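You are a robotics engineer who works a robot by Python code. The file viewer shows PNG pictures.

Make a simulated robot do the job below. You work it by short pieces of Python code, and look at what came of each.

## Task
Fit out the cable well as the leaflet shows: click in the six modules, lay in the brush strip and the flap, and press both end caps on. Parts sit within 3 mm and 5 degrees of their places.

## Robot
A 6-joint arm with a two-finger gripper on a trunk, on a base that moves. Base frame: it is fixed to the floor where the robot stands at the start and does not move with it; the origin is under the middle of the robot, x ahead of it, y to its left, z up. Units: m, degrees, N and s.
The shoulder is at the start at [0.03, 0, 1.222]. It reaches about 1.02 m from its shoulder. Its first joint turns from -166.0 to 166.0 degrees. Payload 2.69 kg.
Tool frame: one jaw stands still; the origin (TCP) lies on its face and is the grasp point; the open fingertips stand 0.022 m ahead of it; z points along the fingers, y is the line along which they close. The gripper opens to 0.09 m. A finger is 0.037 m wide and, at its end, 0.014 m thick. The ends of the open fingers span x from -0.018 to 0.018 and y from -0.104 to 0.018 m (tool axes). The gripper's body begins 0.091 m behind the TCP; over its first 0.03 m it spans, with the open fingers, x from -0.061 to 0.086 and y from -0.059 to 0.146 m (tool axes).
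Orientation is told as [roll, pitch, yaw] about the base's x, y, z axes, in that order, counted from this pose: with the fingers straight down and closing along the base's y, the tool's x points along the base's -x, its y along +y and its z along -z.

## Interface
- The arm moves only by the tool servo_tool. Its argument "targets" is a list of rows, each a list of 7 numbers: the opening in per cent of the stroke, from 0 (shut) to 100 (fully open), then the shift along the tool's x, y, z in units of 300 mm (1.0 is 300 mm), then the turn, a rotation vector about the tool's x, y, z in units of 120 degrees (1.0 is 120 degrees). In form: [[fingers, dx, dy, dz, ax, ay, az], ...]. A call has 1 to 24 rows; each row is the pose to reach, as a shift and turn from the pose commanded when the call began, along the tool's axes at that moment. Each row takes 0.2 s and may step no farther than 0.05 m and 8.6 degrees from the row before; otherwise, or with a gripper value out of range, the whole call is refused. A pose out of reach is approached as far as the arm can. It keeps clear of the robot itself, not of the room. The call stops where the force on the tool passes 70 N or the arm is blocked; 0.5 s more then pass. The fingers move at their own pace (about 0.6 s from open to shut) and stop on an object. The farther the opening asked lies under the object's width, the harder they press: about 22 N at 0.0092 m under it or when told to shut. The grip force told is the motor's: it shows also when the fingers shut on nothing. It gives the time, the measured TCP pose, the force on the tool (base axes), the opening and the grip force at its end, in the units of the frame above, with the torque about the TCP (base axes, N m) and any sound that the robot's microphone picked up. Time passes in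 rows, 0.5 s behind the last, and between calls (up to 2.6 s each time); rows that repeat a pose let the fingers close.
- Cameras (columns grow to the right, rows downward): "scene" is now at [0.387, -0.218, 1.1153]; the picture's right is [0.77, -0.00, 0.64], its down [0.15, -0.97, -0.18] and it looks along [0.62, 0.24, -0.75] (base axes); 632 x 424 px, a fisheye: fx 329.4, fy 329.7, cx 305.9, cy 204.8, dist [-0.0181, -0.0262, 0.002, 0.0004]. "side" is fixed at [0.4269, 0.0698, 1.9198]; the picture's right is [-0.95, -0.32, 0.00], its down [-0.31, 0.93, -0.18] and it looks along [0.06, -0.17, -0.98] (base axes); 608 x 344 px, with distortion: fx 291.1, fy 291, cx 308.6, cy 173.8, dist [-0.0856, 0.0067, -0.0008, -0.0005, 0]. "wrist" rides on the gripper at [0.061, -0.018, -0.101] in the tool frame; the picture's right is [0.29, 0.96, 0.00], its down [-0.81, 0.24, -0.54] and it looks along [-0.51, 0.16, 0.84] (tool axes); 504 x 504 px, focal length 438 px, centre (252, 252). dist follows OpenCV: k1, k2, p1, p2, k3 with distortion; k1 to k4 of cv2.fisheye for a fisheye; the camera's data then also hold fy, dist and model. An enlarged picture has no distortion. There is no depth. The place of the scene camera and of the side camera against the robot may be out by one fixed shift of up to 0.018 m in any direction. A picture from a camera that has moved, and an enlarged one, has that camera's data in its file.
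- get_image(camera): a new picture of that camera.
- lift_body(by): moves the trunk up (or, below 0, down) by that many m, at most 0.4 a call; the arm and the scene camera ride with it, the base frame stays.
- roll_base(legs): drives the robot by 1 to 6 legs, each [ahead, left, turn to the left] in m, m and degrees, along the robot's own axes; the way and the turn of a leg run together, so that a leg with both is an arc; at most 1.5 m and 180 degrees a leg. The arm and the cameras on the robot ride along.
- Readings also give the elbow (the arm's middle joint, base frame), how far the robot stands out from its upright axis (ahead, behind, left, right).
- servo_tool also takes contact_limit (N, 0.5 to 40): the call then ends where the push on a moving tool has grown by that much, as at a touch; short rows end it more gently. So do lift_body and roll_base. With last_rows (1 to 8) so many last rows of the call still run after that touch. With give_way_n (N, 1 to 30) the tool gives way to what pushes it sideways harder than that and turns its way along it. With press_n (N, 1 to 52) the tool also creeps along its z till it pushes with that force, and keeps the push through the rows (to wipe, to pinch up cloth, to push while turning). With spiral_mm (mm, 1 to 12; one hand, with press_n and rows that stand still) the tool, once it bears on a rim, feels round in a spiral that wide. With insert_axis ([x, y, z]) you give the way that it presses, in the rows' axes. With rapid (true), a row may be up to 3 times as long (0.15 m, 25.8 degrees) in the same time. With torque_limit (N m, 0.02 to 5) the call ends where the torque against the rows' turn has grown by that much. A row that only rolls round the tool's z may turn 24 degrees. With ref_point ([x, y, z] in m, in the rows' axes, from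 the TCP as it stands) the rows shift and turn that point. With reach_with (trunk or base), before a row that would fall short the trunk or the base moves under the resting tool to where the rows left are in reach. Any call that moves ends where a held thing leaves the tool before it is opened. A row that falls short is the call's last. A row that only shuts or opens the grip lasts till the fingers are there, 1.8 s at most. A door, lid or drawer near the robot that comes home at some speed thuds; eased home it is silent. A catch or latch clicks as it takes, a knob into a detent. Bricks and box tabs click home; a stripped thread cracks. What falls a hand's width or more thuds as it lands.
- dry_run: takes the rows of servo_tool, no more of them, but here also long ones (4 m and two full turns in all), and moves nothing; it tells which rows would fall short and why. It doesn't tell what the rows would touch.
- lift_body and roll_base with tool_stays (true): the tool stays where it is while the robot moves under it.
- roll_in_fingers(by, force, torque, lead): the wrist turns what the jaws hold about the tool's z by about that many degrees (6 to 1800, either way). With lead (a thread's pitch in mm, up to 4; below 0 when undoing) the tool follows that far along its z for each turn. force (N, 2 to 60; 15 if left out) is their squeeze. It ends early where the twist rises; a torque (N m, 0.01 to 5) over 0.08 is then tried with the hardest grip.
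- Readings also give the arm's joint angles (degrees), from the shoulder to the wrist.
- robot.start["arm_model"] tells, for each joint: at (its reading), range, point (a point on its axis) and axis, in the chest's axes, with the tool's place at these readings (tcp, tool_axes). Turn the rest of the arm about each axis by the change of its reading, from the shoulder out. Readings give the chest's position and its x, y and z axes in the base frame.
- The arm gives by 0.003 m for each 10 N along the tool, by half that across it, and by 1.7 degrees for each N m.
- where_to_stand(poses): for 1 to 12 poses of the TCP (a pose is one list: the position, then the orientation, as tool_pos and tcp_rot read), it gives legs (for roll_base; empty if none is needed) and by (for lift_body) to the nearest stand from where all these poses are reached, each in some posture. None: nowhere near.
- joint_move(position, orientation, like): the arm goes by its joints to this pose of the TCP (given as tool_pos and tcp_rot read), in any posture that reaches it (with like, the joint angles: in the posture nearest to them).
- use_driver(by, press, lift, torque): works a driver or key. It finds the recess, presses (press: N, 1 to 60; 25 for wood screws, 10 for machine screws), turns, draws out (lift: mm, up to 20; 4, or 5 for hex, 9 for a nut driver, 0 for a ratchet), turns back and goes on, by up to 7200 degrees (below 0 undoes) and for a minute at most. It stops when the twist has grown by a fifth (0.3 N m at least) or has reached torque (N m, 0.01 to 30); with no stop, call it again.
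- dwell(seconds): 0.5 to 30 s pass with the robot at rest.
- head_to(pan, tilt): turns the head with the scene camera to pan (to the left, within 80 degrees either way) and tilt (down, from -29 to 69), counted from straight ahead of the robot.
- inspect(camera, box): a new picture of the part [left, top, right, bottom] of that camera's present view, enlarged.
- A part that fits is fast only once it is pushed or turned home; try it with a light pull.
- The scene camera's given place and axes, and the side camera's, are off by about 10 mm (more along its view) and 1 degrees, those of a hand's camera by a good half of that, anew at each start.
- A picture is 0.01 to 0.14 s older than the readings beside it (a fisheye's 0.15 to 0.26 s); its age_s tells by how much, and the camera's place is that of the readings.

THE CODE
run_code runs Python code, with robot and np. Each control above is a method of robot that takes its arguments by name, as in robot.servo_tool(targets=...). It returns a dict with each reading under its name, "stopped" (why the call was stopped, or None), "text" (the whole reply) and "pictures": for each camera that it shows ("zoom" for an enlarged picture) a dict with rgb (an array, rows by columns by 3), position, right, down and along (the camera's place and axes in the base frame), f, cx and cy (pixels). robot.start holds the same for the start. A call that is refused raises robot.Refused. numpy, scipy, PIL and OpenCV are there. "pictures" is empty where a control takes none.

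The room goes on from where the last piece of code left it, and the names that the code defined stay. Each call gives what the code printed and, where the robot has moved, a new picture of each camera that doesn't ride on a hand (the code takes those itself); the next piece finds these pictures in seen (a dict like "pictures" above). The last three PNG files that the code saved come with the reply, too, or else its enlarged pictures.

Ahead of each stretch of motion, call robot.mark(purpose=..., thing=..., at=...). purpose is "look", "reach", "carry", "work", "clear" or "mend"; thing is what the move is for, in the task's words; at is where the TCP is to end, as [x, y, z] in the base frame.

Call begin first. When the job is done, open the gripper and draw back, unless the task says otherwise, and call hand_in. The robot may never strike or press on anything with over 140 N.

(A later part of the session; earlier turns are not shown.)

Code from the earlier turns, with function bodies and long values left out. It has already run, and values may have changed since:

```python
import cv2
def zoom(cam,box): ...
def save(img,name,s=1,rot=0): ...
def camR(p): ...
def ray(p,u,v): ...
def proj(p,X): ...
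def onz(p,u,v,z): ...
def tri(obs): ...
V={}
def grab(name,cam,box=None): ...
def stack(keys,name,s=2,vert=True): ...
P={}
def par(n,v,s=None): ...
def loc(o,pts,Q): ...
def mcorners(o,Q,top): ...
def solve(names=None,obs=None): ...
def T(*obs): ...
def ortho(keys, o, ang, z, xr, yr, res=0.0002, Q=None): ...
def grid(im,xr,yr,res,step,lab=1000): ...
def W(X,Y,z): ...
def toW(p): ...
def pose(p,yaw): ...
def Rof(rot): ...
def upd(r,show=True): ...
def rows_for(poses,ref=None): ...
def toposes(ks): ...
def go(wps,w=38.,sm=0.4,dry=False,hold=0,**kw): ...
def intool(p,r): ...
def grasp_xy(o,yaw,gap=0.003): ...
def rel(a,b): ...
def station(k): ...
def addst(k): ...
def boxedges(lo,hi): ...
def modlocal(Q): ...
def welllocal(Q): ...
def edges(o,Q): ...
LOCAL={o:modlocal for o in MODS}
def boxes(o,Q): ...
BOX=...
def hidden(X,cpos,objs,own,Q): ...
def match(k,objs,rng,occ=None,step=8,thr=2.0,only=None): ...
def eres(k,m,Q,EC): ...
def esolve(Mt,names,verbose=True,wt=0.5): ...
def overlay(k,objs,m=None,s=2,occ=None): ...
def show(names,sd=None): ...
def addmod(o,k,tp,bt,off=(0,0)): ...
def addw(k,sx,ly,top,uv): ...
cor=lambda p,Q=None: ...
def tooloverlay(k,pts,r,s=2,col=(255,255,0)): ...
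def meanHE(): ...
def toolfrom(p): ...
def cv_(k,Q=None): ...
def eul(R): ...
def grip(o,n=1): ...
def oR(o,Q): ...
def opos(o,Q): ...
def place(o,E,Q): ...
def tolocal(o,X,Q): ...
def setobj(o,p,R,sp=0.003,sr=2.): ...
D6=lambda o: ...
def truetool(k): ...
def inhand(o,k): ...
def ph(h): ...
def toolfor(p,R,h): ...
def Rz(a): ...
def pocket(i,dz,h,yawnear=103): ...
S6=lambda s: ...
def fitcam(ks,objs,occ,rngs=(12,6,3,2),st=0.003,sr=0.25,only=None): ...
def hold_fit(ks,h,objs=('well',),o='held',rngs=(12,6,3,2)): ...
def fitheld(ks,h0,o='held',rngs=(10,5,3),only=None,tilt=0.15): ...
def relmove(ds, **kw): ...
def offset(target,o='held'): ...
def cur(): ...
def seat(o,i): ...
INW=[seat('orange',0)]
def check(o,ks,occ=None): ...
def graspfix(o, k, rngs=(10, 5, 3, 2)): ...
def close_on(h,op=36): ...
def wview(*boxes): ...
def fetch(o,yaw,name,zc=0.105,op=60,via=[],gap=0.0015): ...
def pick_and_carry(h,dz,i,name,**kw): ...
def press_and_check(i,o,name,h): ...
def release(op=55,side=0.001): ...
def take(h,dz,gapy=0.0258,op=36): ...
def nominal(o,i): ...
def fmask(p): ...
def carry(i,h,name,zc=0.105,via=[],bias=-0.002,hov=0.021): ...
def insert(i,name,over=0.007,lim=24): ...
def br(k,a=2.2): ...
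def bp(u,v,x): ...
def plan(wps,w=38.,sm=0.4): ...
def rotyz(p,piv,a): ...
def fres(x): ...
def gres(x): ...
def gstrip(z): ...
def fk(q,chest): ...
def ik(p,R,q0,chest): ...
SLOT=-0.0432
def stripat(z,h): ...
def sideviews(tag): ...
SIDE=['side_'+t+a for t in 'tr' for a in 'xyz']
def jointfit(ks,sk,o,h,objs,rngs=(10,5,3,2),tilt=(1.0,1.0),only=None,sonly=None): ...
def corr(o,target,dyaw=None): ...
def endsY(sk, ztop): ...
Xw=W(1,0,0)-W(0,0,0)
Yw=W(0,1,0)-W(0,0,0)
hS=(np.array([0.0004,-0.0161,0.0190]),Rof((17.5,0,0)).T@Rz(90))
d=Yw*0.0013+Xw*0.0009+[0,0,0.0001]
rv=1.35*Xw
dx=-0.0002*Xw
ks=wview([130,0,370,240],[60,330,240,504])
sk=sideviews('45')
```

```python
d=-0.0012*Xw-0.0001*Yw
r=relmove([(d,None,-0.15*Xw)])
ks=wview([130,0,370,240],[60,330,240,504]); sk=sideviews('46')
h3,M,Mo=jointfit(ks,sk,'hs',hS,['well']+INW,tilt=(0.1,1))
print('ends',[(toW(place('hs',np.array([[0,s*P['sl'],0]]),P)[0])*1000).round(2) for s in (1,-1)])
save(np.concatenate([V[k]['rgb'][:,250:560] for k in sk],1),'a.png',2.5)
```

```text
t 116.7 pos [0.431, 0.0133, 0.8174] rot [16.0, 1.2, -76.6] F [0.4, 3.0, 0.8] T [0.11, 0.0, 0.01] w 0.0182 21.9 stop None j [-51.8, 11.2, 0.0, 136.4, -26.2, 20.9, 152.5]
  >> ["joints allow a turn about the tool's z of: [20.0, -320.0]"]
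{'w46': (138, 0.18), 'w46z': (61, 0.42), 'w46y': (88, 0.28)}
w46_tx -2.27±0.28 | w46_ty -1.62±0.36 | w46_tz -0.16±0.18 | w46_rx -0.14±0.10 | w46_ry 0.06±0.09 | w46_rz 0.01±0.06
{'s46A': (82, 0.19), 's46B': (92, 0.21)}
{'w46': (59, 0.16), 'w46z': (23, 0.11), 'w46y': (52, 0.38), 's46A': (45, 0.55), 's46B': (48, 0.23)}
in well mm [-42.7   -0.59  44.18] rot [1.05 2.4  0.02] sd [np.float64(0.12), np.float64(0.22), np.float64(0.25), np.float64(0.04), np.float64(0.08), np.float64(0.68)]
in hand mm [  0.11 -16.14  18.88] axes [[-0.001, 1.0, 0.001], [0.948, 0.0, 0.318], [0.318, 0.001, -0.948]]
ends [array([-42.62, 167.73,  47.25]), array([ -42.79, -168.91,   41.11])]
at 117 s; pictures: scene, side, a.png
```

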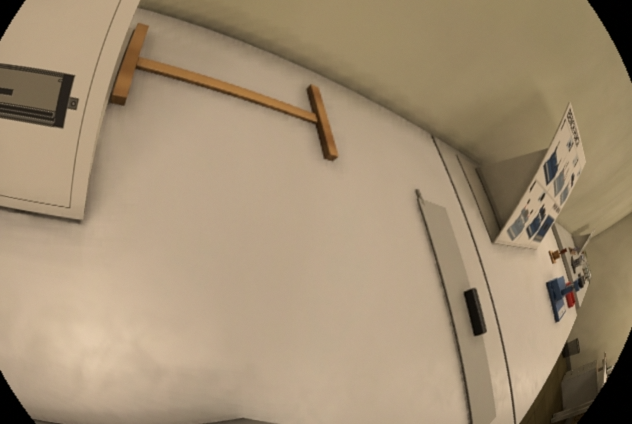

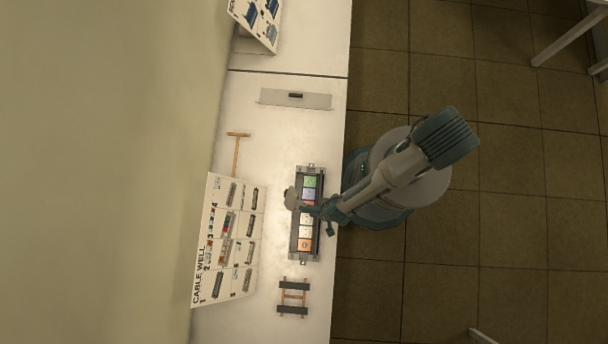

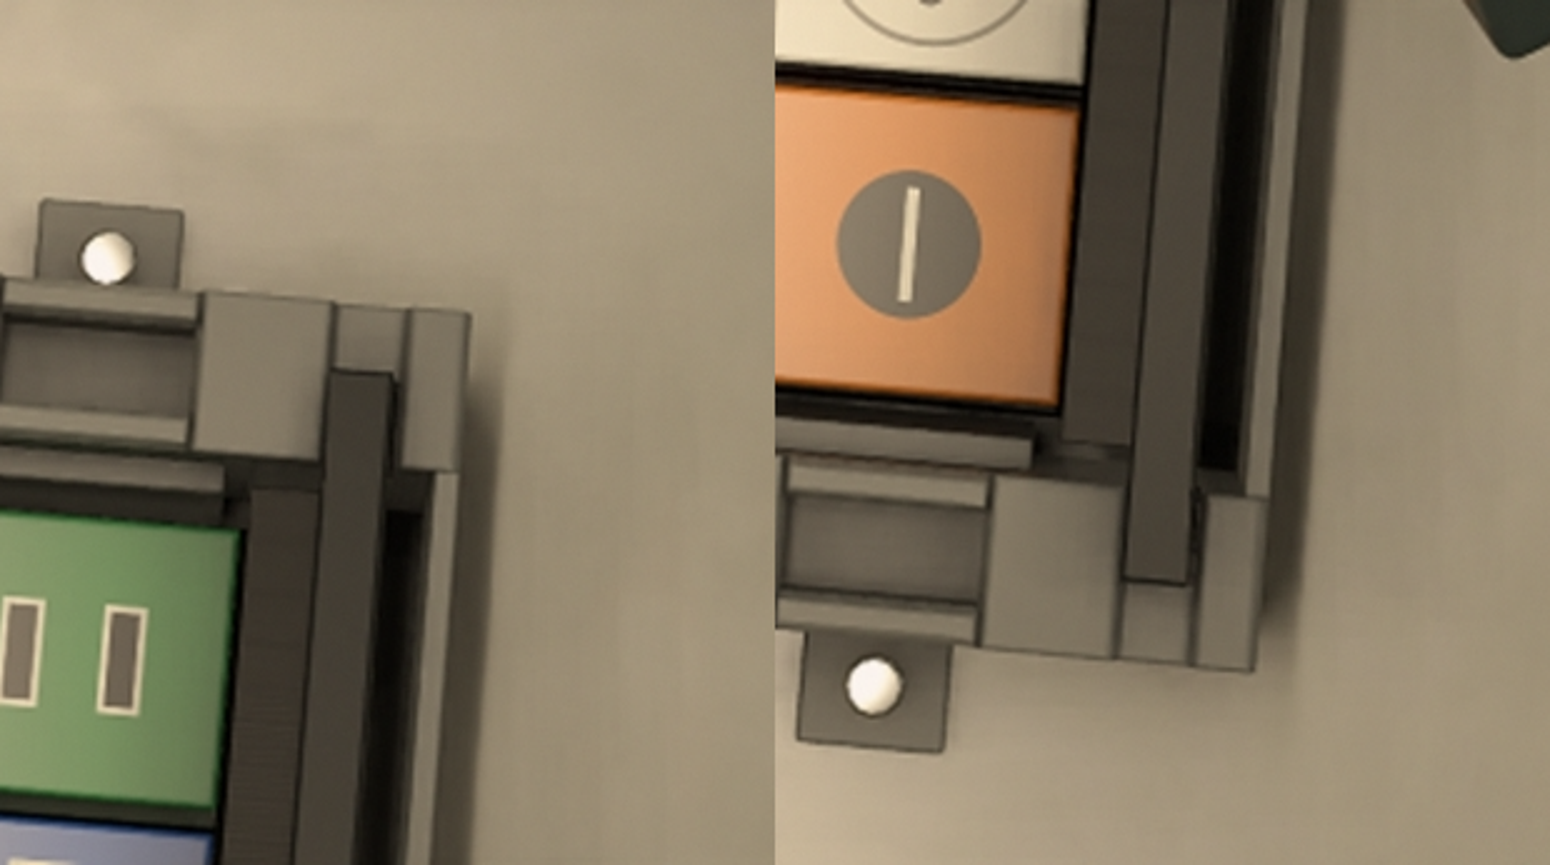

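```python
r=grip(22)
ks=wview([130,0,370,240],[60,330,240,504]); sk=sideviews('47')
p,R=truetool(ks[0]); hh=(R.T@(W(SLOT,0,0.0355)-p),R.T@Rz(np.degrees(P['well_a'])))
h3,M,Mo=jointfit(ks,sk,'hs',hh,['well']+INW,tilt=(0.5,2))
print('ends',[(toW(place('hs',np.array([[0,s*P['sl'],0]]),P)[0])*1000).round(2) for s in (1,-1)])
save(np.concatenate([V[k]['rgb'][:,250:560] for k in sk],1),'a.png',2.5)
save(cv2.convertScaleAbs(overlay(ks[0],['hs'],Mo[ks[0]]),alpha=1.5),'b.png')
save(cv2.convertScaleAbs(V[ks[2]]['rgb'],alpha=1.8),'c.png',1.5)
```

```text
t 117.4 pos [0.4315, 0.013, 0.8178] rot [15.9, 0.7, -76.7] F [2.6, 2.0, 4.2] T [-0.01, 0.03, -0.05] w 0.0197 0.0 stop None j [-51.9, 11.3, 0.0, 136.1, -26.1, 21.5, 152.4]
  >> ['mean force: [1.94, 2.99, 3.35]', "joints allow a turn about the tool's z of: [20.0, -320.0]"]
{'w47': (148, 0.18), 'w47z': (81, 0.46), 'w47y': (109, 0.57)}
w47_tx -2.02±0.28 | w47_ty -1.19±0.34 | w47_tz -0.75±0.16 | w47_rx -0.09±0.10 | w47_ry 0.12±0.09 | w47_rz 0.01±0.06
{'s47A': (93, 0.14), 's47B': (119, 0.26)}
{'w47': (66, 0.23), 'w47z': (31, 0.19), 'w47y': (50, 0.35), 's47A': (39, 0.31), 's47B': (51, 0.16)}
in well mm [-43.31  -0.01  35.85] rot [-0.19  0.13 -0.03] sd [np.float64(0.13), np.float64(0.24), np.float64(0.29), np.float64(0.04), np.float64(0.12), np.float64(0.76)]
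in hand mm [  0.83 -19.88  27.07] axes [[-0.001, 1.0, 0.016], [0.96, -0.003, 0.279], [0.279, 0.016, -0.96]]
ends [array([-43.23, 168.34,  35.29]), array([ -43.39, -168.36,   36.41])]
at 117 s; pictures: scene, side, a.png, b.png, c.png
```

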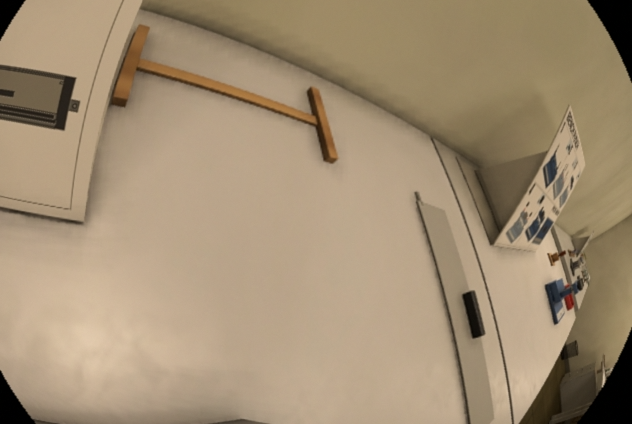

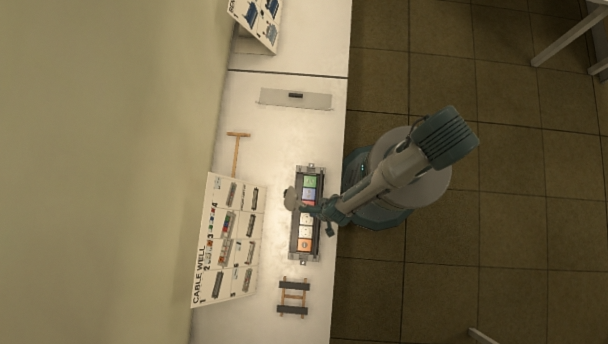

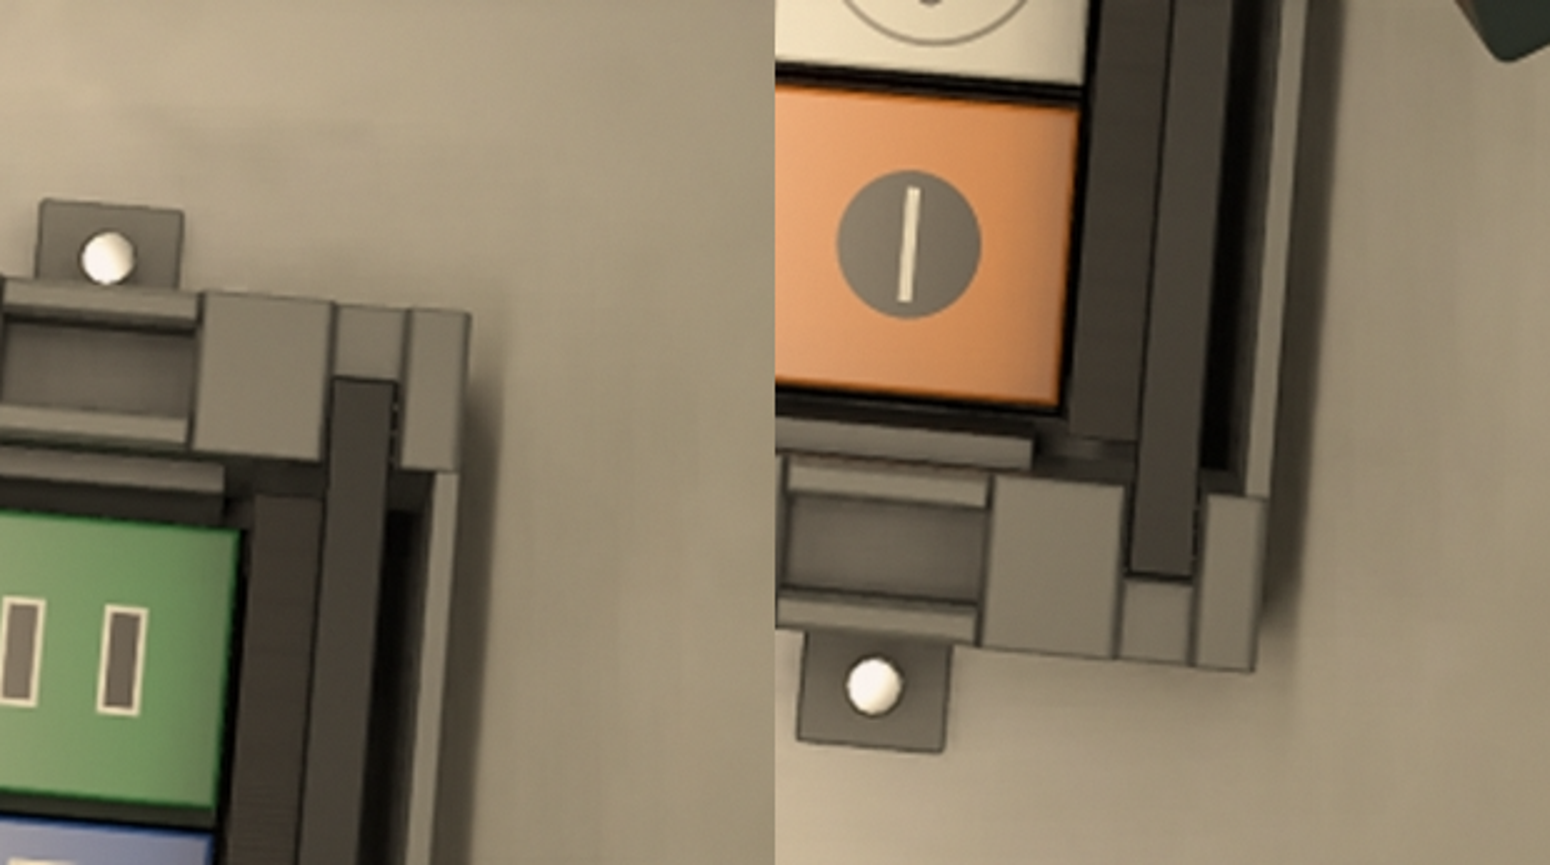

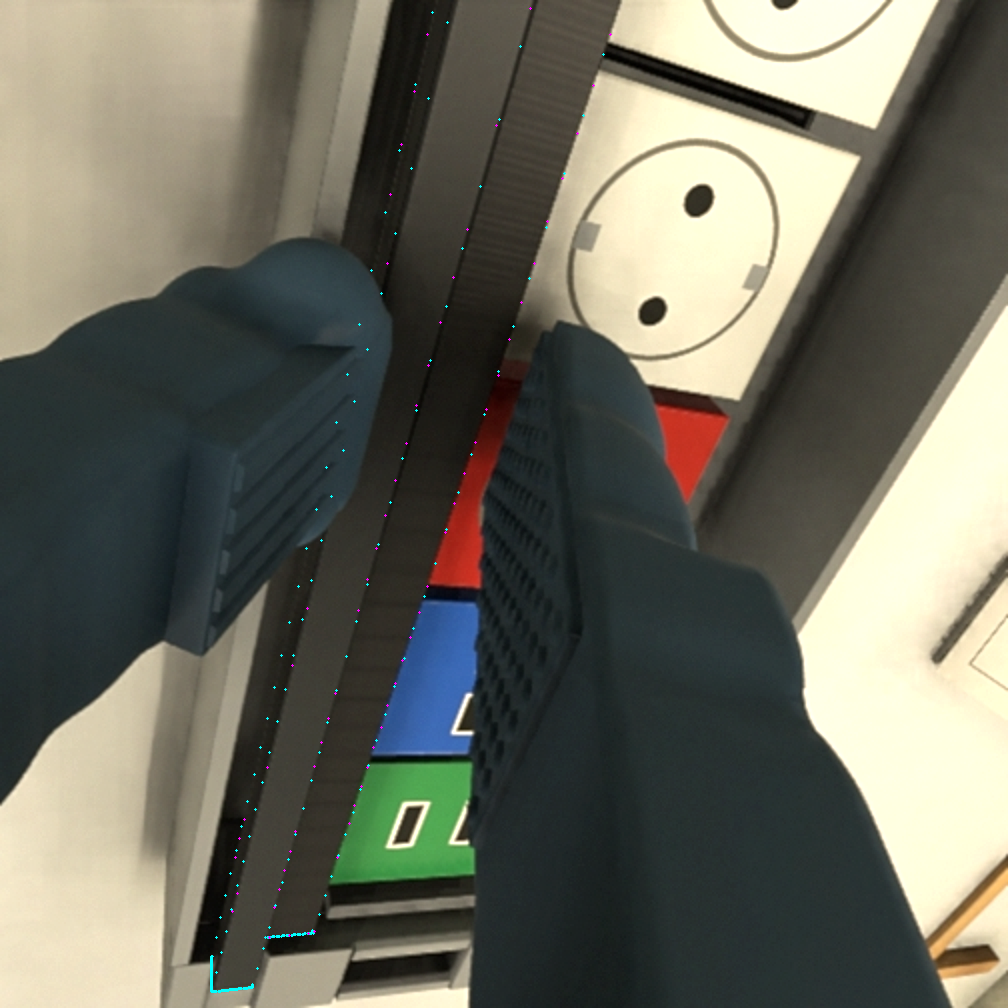

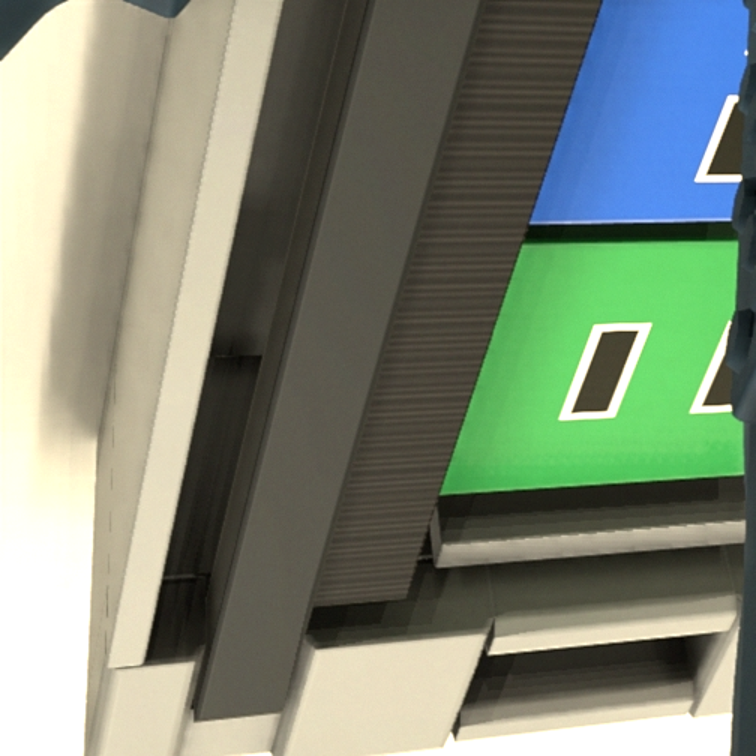

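```python
LOCAL['strip_in']=LOCAL['strip'];BOX['strip_in']=BOX['strip'];setobj('strip_in',W(-0.0433,0,0.0357),Rz(np.degrees(P['well_a'])))
for n in SIDE: pass
xr,yr=(0.47,0.84),(-0.51,-0.33)
im=grid(ortho(['sF1','sF2'],(0,0),0,P['zt']+0.004,xr,yr,0.0003),xr,yr,0.0003,0.01); save(im,'a.png')
save(np.concatenate([br('c12H',1.6),br('c12F',1.4)],1),'b.png',1.2)
save(np.concatenate([br('w26F',1.2),br('w12F',1.2)],1),'c.png',1.5)
```

```text
at 117 s; pictures: a.png, b.png, c.png
```

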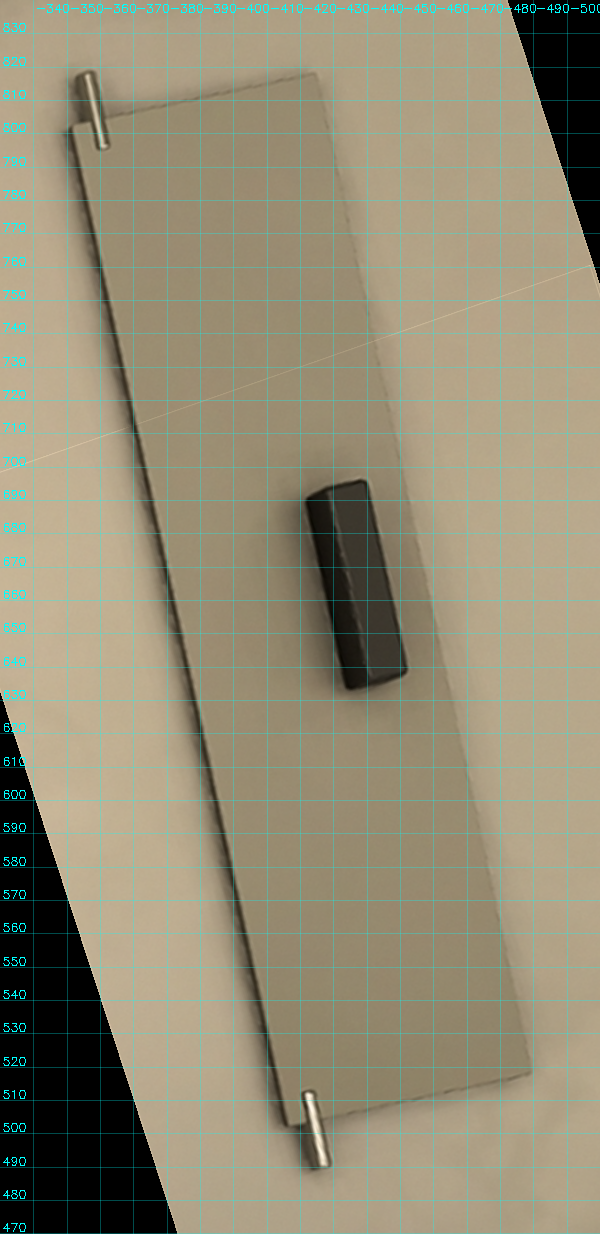

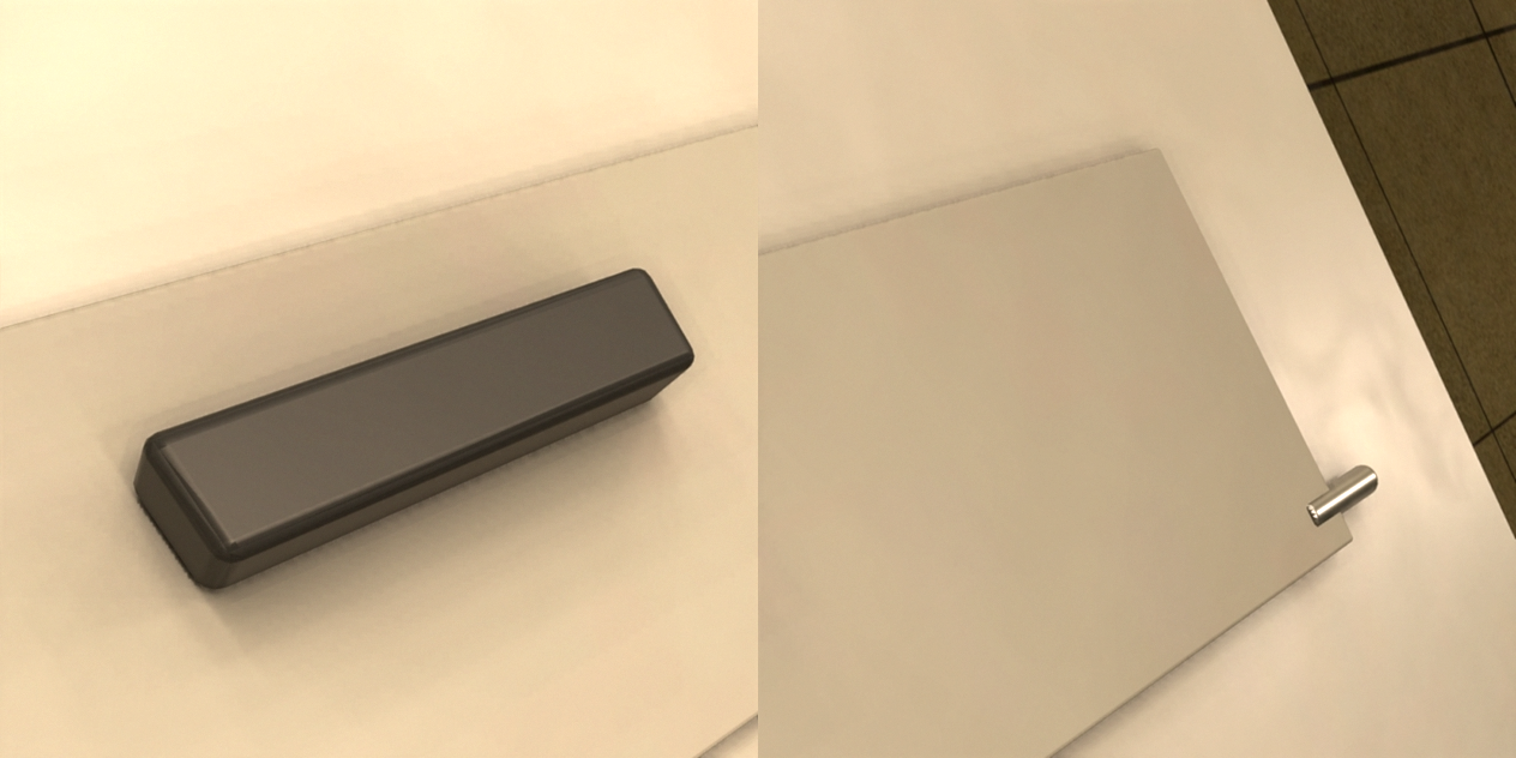

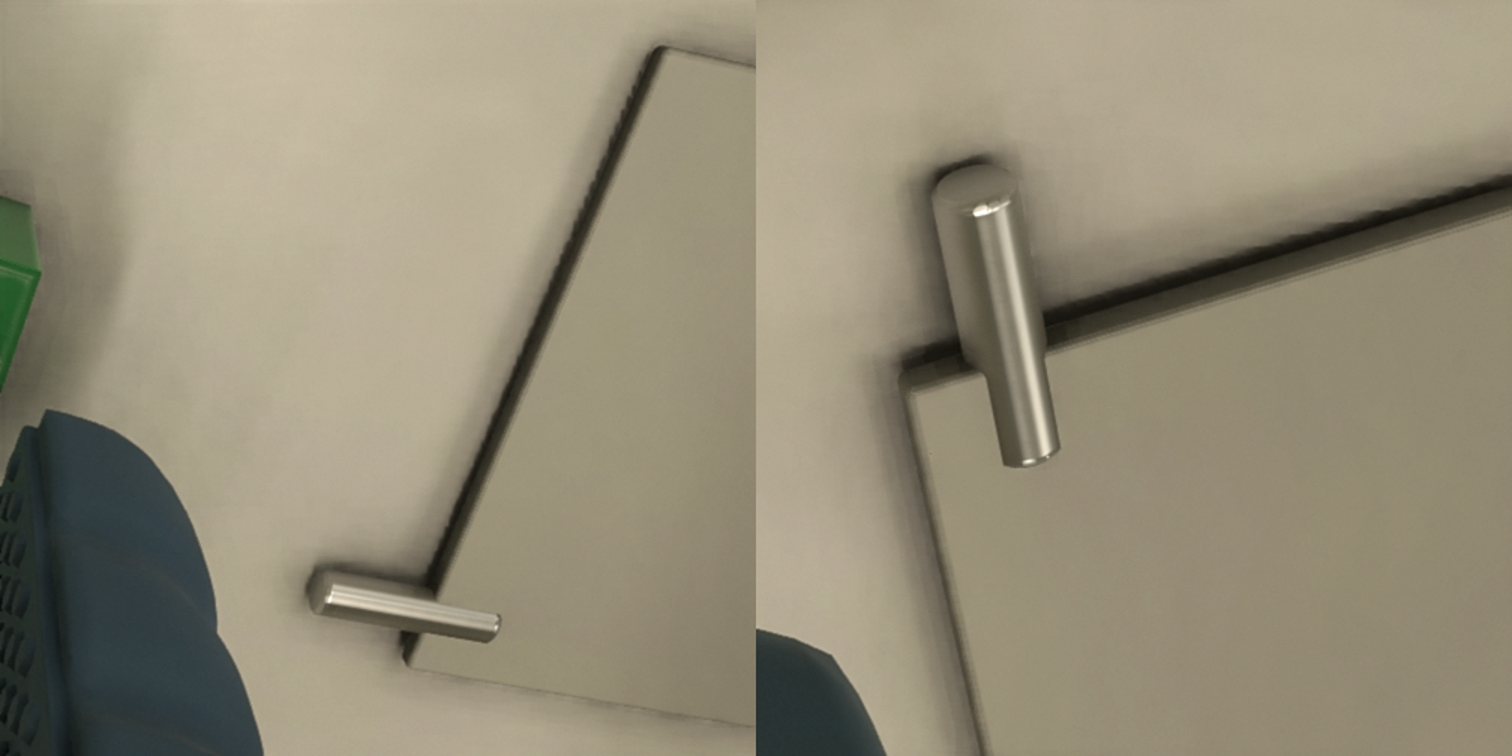

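```python
import inspect as _i
grab('sNow','side'); save(V['sNow']['rgb'],'a.png',2)
grab('cNow','scene'); save(V['cNow']['rgb'],'b.png',2)
```

```text
at 117 s; pictures: a.png, b.png
```

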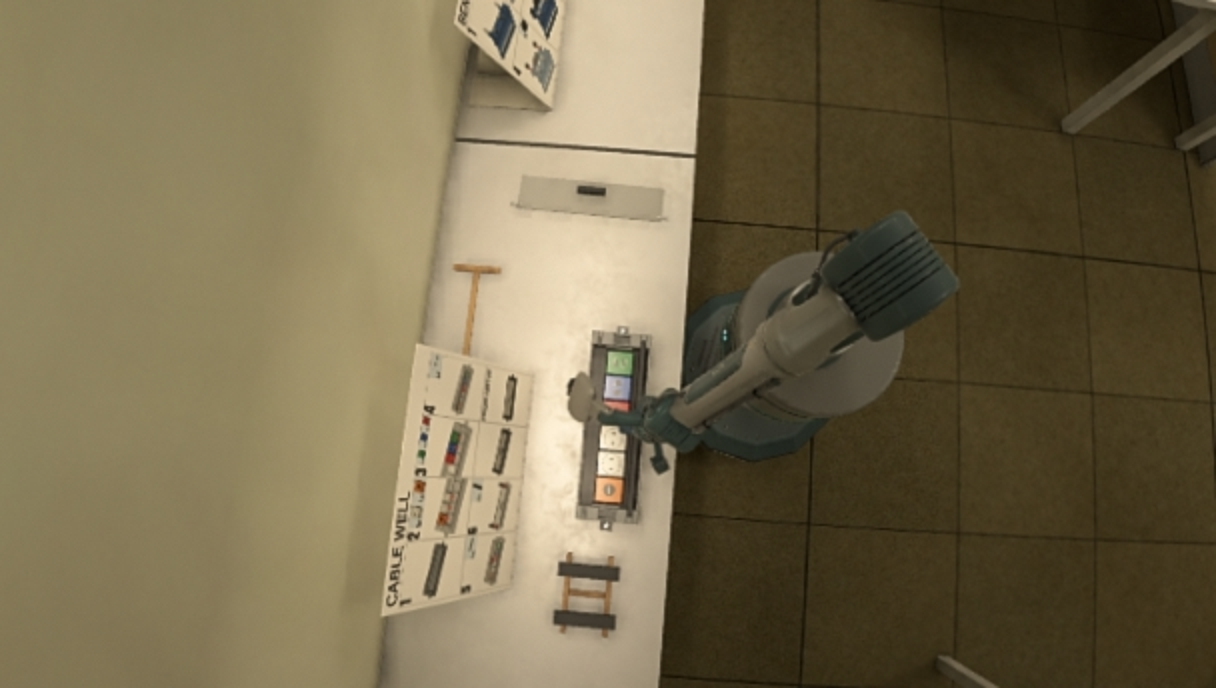

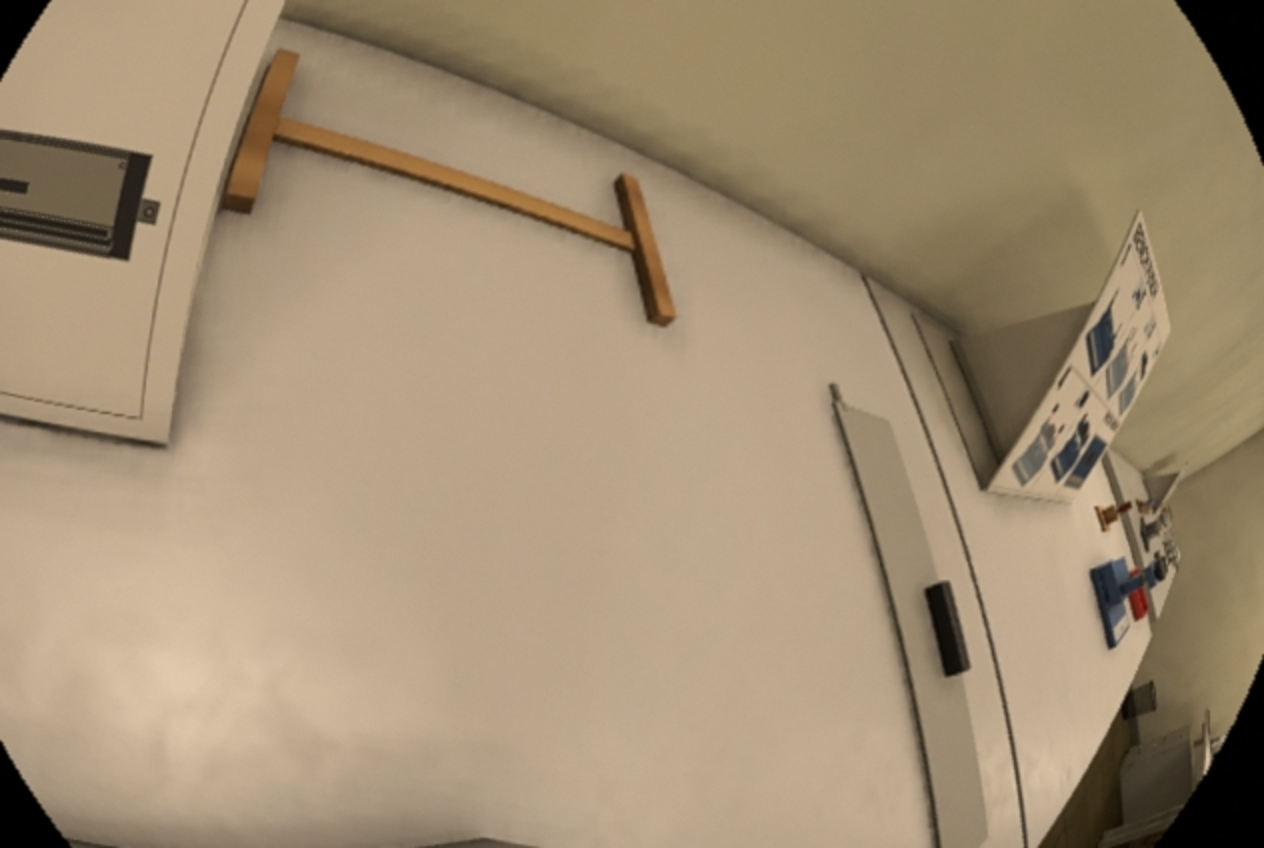

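```python
grab('c48F','scene',[400,180,520,300]); grab('c48G','scene',[420,270,540,424]);grab('s48F','side',[250,78,340,120])
save(V['c48F']['rgb'],'a.png',1.5);save(V['c48G']['rgb'],'b.png',1.5);save(V['s48F']['rgb'],'c.png',2)
```

```text
at 117 s; pictures: a.png, b.png, c.png
```

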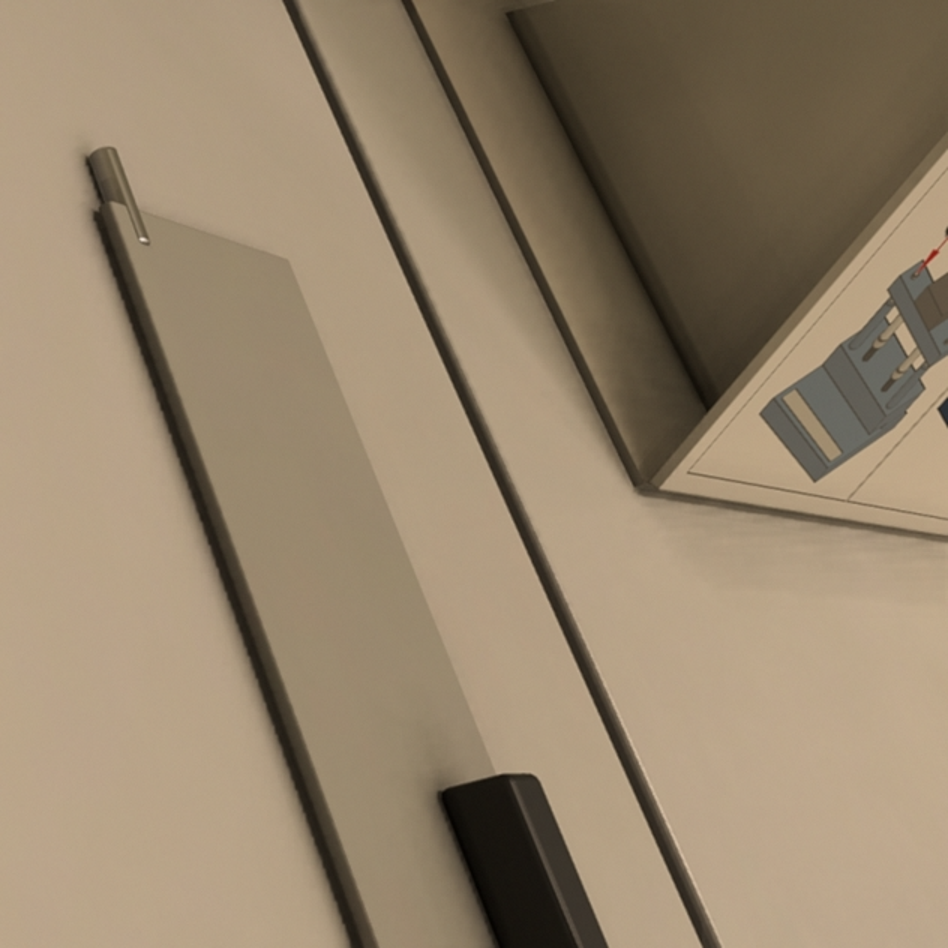

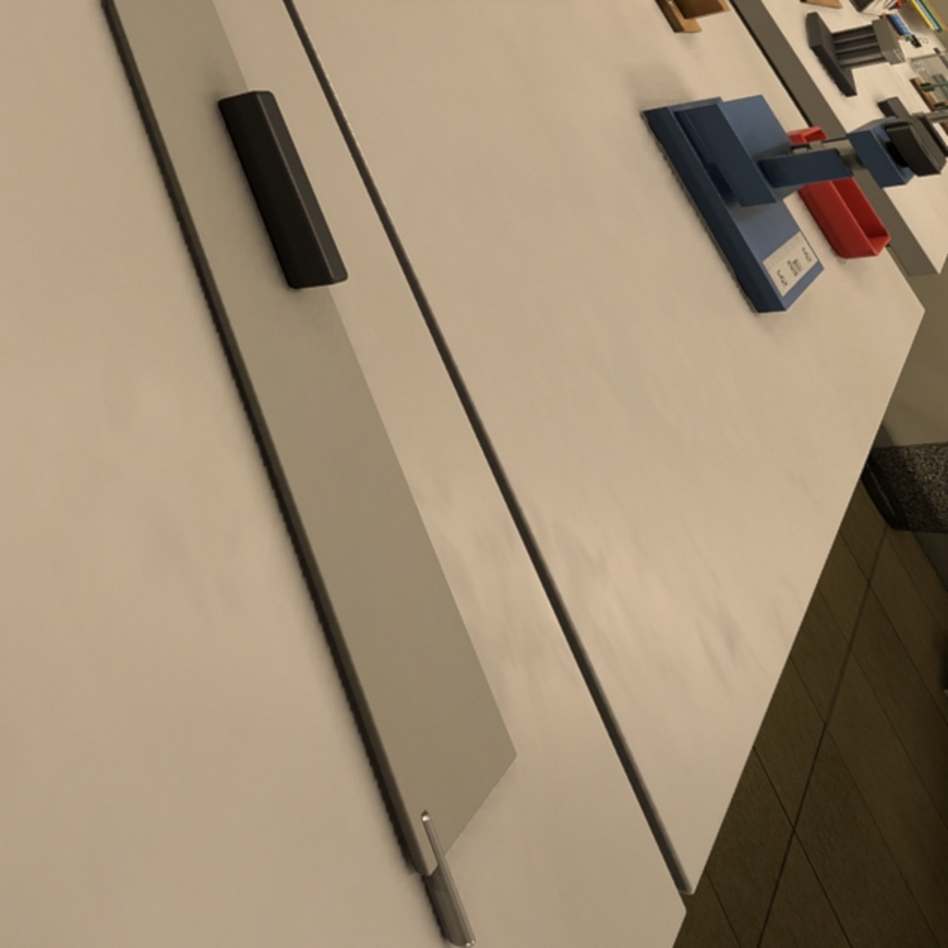

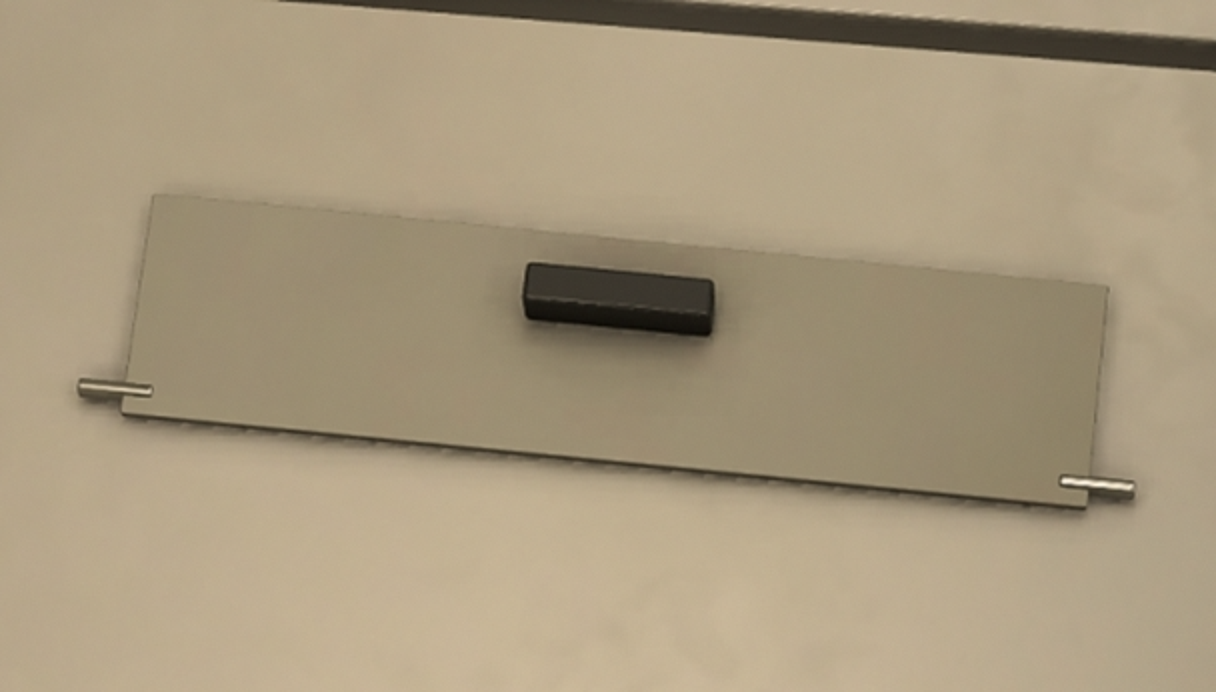

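```python
print(LOCAL.keys(),BOX.keys())
print({k:round(v*1000,2) for k,v in P.items() if not (k[0] in 'wc' and k[1].isdigit())})
save(V['c0A']['rgb'],'a.png',1.5);save(V['c0B']['rgb'],'b.png',1.5);save(V['c2A']['rgb'],'c.png',1.5)
```

```text
dict_keys(['orange', 'white1', 'white2', 'red', 'blue', 'green', 'well', 'held', 'orange_in', 'white1_in', 'white2_in', 'red_in', 'blue_in', 'green_in', 'strip', 'hs', 'strip_in']) dict_keys(['well', 'strip', 'hs', 'strip_in'])
{'side_tx': np.float64(-0.68), 'side_rx': np.float64(-6.44), 'side_ty': np.float64(-5.95), 'side_ry': np.float64(-8.64), 'side_tz': np.float64(6.87), 'side_rz': np.float64(2.83), 'scene_tx': np.float64(10.4), 'scene_rx': np.float64(7.33), 'scene_ty': np.float64(1.0), 'scene_ry': np.float64(-6.15), 'scene_tz': np.float64(6.42), 'scene_rz': np.float64(-0.77), 'wrist_tx': np.float64(0.18), 'wrist_rx': np.float64(-1.3), 'wrist_ty': np.float64(2.88), 'wrist_ry': np.float64(1.72), 'wrist_tz': np.float64(1.41), 'wrist_rz': np.float64(-13.48), 'zt': np.float64(750.89), 'A': np.float64(49.92), 'B': np.float64(44.83), 'H': np.float64(26.95), 'green_x': np.float64(895.09), 'green_y': np.float64(-360.15), 'green_a': np.float64(98.32), 'white2_x': np.float64(858.62), 'white2_y': np.float64(-270.99), 'white2_a': np.float64(1126.52), 'orange_x': np.float64(767.1), 'orange_y': np.float64(-259.36), 'orange_a': np.float64(58.64), 'red_x': np.float64(620.59), 'red_y': np.float64(-248.93), 'red_a': np.float64(1538.85), 'blue_x': np.float64(719.01), 'blue_y': np.float64(-143.2), 'blue_a': np.float64(793.72), 'white1_x': np.float64(459.96), 'white1_y': np.float64(-288.04), 'white1_a': np.float64(1728.83), 'well_x': np.float64(459.93), 'well_y': np.float64(21.35), 'well_a': np.float64(234.39), 'Ww': np.float64(58.83), 'Lw': np.float64(180.97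), 'Li': np.float64(154.92), 'Hw': np.float64(45.17), 'tw': np.float64(3.79), 'zf': np.float64(5.31), 'pitch': np.float64(48.99), 'rt': np.float64(1.45), 'Rx': np.float64(26.88), 'Hr': np.float64(14.3), 'ch': np.float64(1.2), 'odo_x': np.float64(-0.07), 'odo_y': np.float64(-1.2), 'odo_r': np.float64(0.19), 'side_f': 0, 'scene_f': 0, 'wrist_f': 0, 'scene_wx': np.float64(6.82), 'scene_wy': np.float64(-6.92), 'scene_wz': np.float64(0.99), 'held_x': np.float64(488.59), 'held_y': np.float64(-98.1), 'held_z': np.float64(7.0), 'held_a': np.float64(217.66), 'held_rp': np.float64(-7.5), 'held_rq': np.float64(-18.33), 'orange_in_x': 431.48, 'orange_in_y': 140.5, 'orange_in_z': 6.8, 'orange_in_a': 234.39, 'orange_in_rp': 0.0, 'orange_in_rq': 0.0, 'white1_in_x': 442.86, 'white1_in_y': 92.84, 'white1_in_z': 6.8, 'white1_in_a': 234.39, 'white1_in_rp': 0.0, 'white1_in_rq': 0.0, 'white2_in_x': 454.24, 'white2_in_y': 45.18, 'white2_in_z': 6.8, 'white2_in_a': 234.39, 'white2_in_rp': 0.0, 'white2_in_rq': 0.0, 'red_in_x': 465.62, 'red_in_y': -2.48, 'red_in_z': 6.8, 'red_in_a': 234.39, 'red_in_rp': 0.0, 'red_in_rq': 0.0, 'blue_in_x': 477.0, 'blue_in_y': -50.14, 'blue_in_z': 6.8, 'blue_in_a': 234.39, 'blue_in_rp': 0.0, 'blue_in_rq': 0.0, 'green_in_x': 488.38, 'green_in_y': -97.8, 'green_in_z': 6.8, 'green_in_a': 234.39, 'green_in_rp': 0.0, 'green_in_rq': 0.0, 'sw': np.float64(9.55), 'sh': np.float64(8.72), 'sl': np.float64(168.35), 'bw': np.float64(11.45), 'bl': np.float64(148.79), 'b0': np.float64(4.11), 'b1': np.float64(7.44), 'strip_x': np.float64(585.65), 'strip_y': np.float64(12.05), 'strip_a': np.float64(3489.05), 'hs_x': np.float64(417.81), 'hs_y': np.float64(11.28), 'hs_z': np.float64(35.85), 'hs_a': np.float64(233.9), 'hs_rp': np.float64(-3.32), 'hs_rq': np.float64(2.33), 'strip_in_x':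 417.82, 'strip_in_y': 11.3, 'strip_in_z': 35.7, 'strip_in_a': 234.39, 'strip_in_rp': 0.0, 'strip_in_rq': 0.0}
at 117 s; pictures: a.png, b.png, c.png
```

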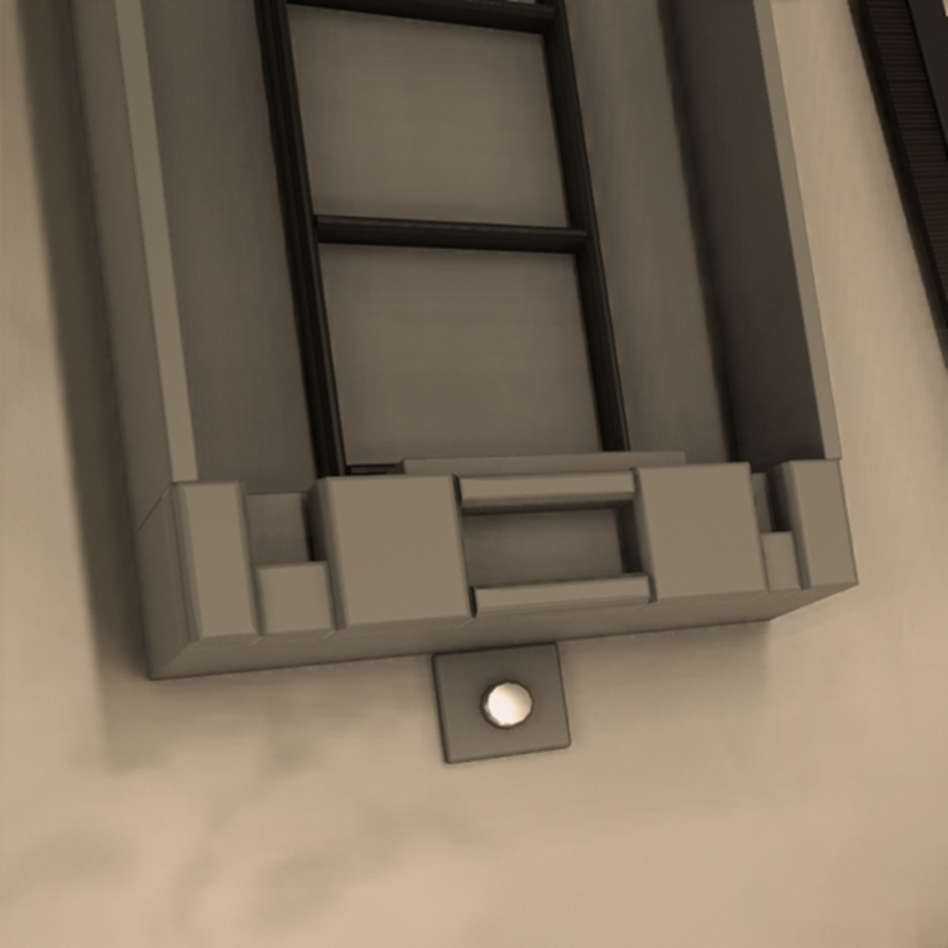

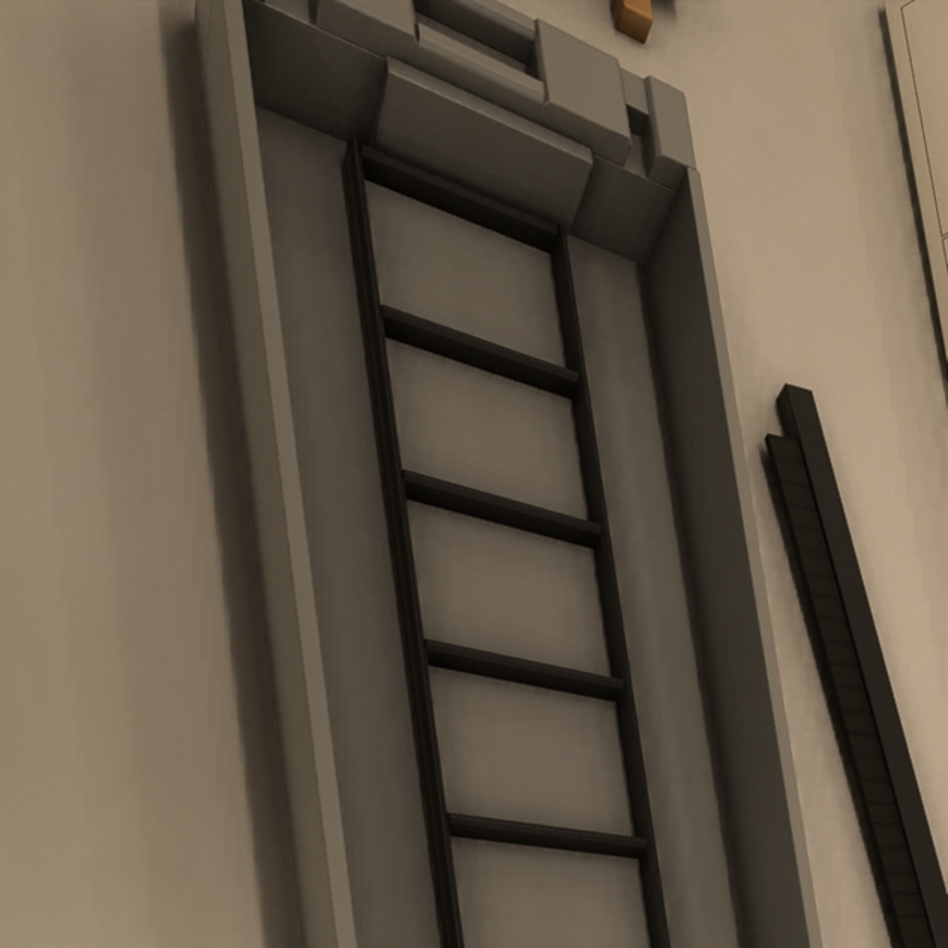

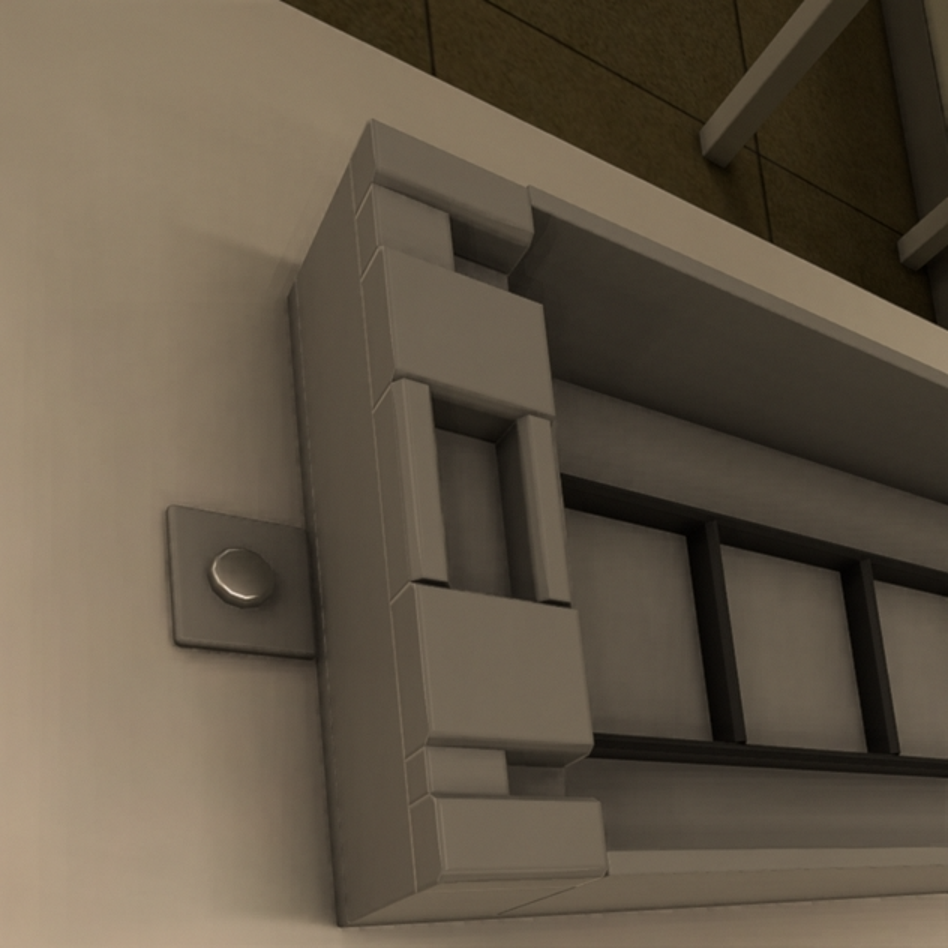

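```python
grab('sL48','side',[225,235,275,310]); save(V['sL48']['rgb'],'a.png',2,rot=-100)
grab('sL48b','side',[225,170,275,245]); save(V['sL48b']['rgb'],'b.png',2,rot=-100)
save(V['c0all']['rgb'],'c.png',2)
```

```text
at 117 s; pictures: a.png, b.png, c.png
```

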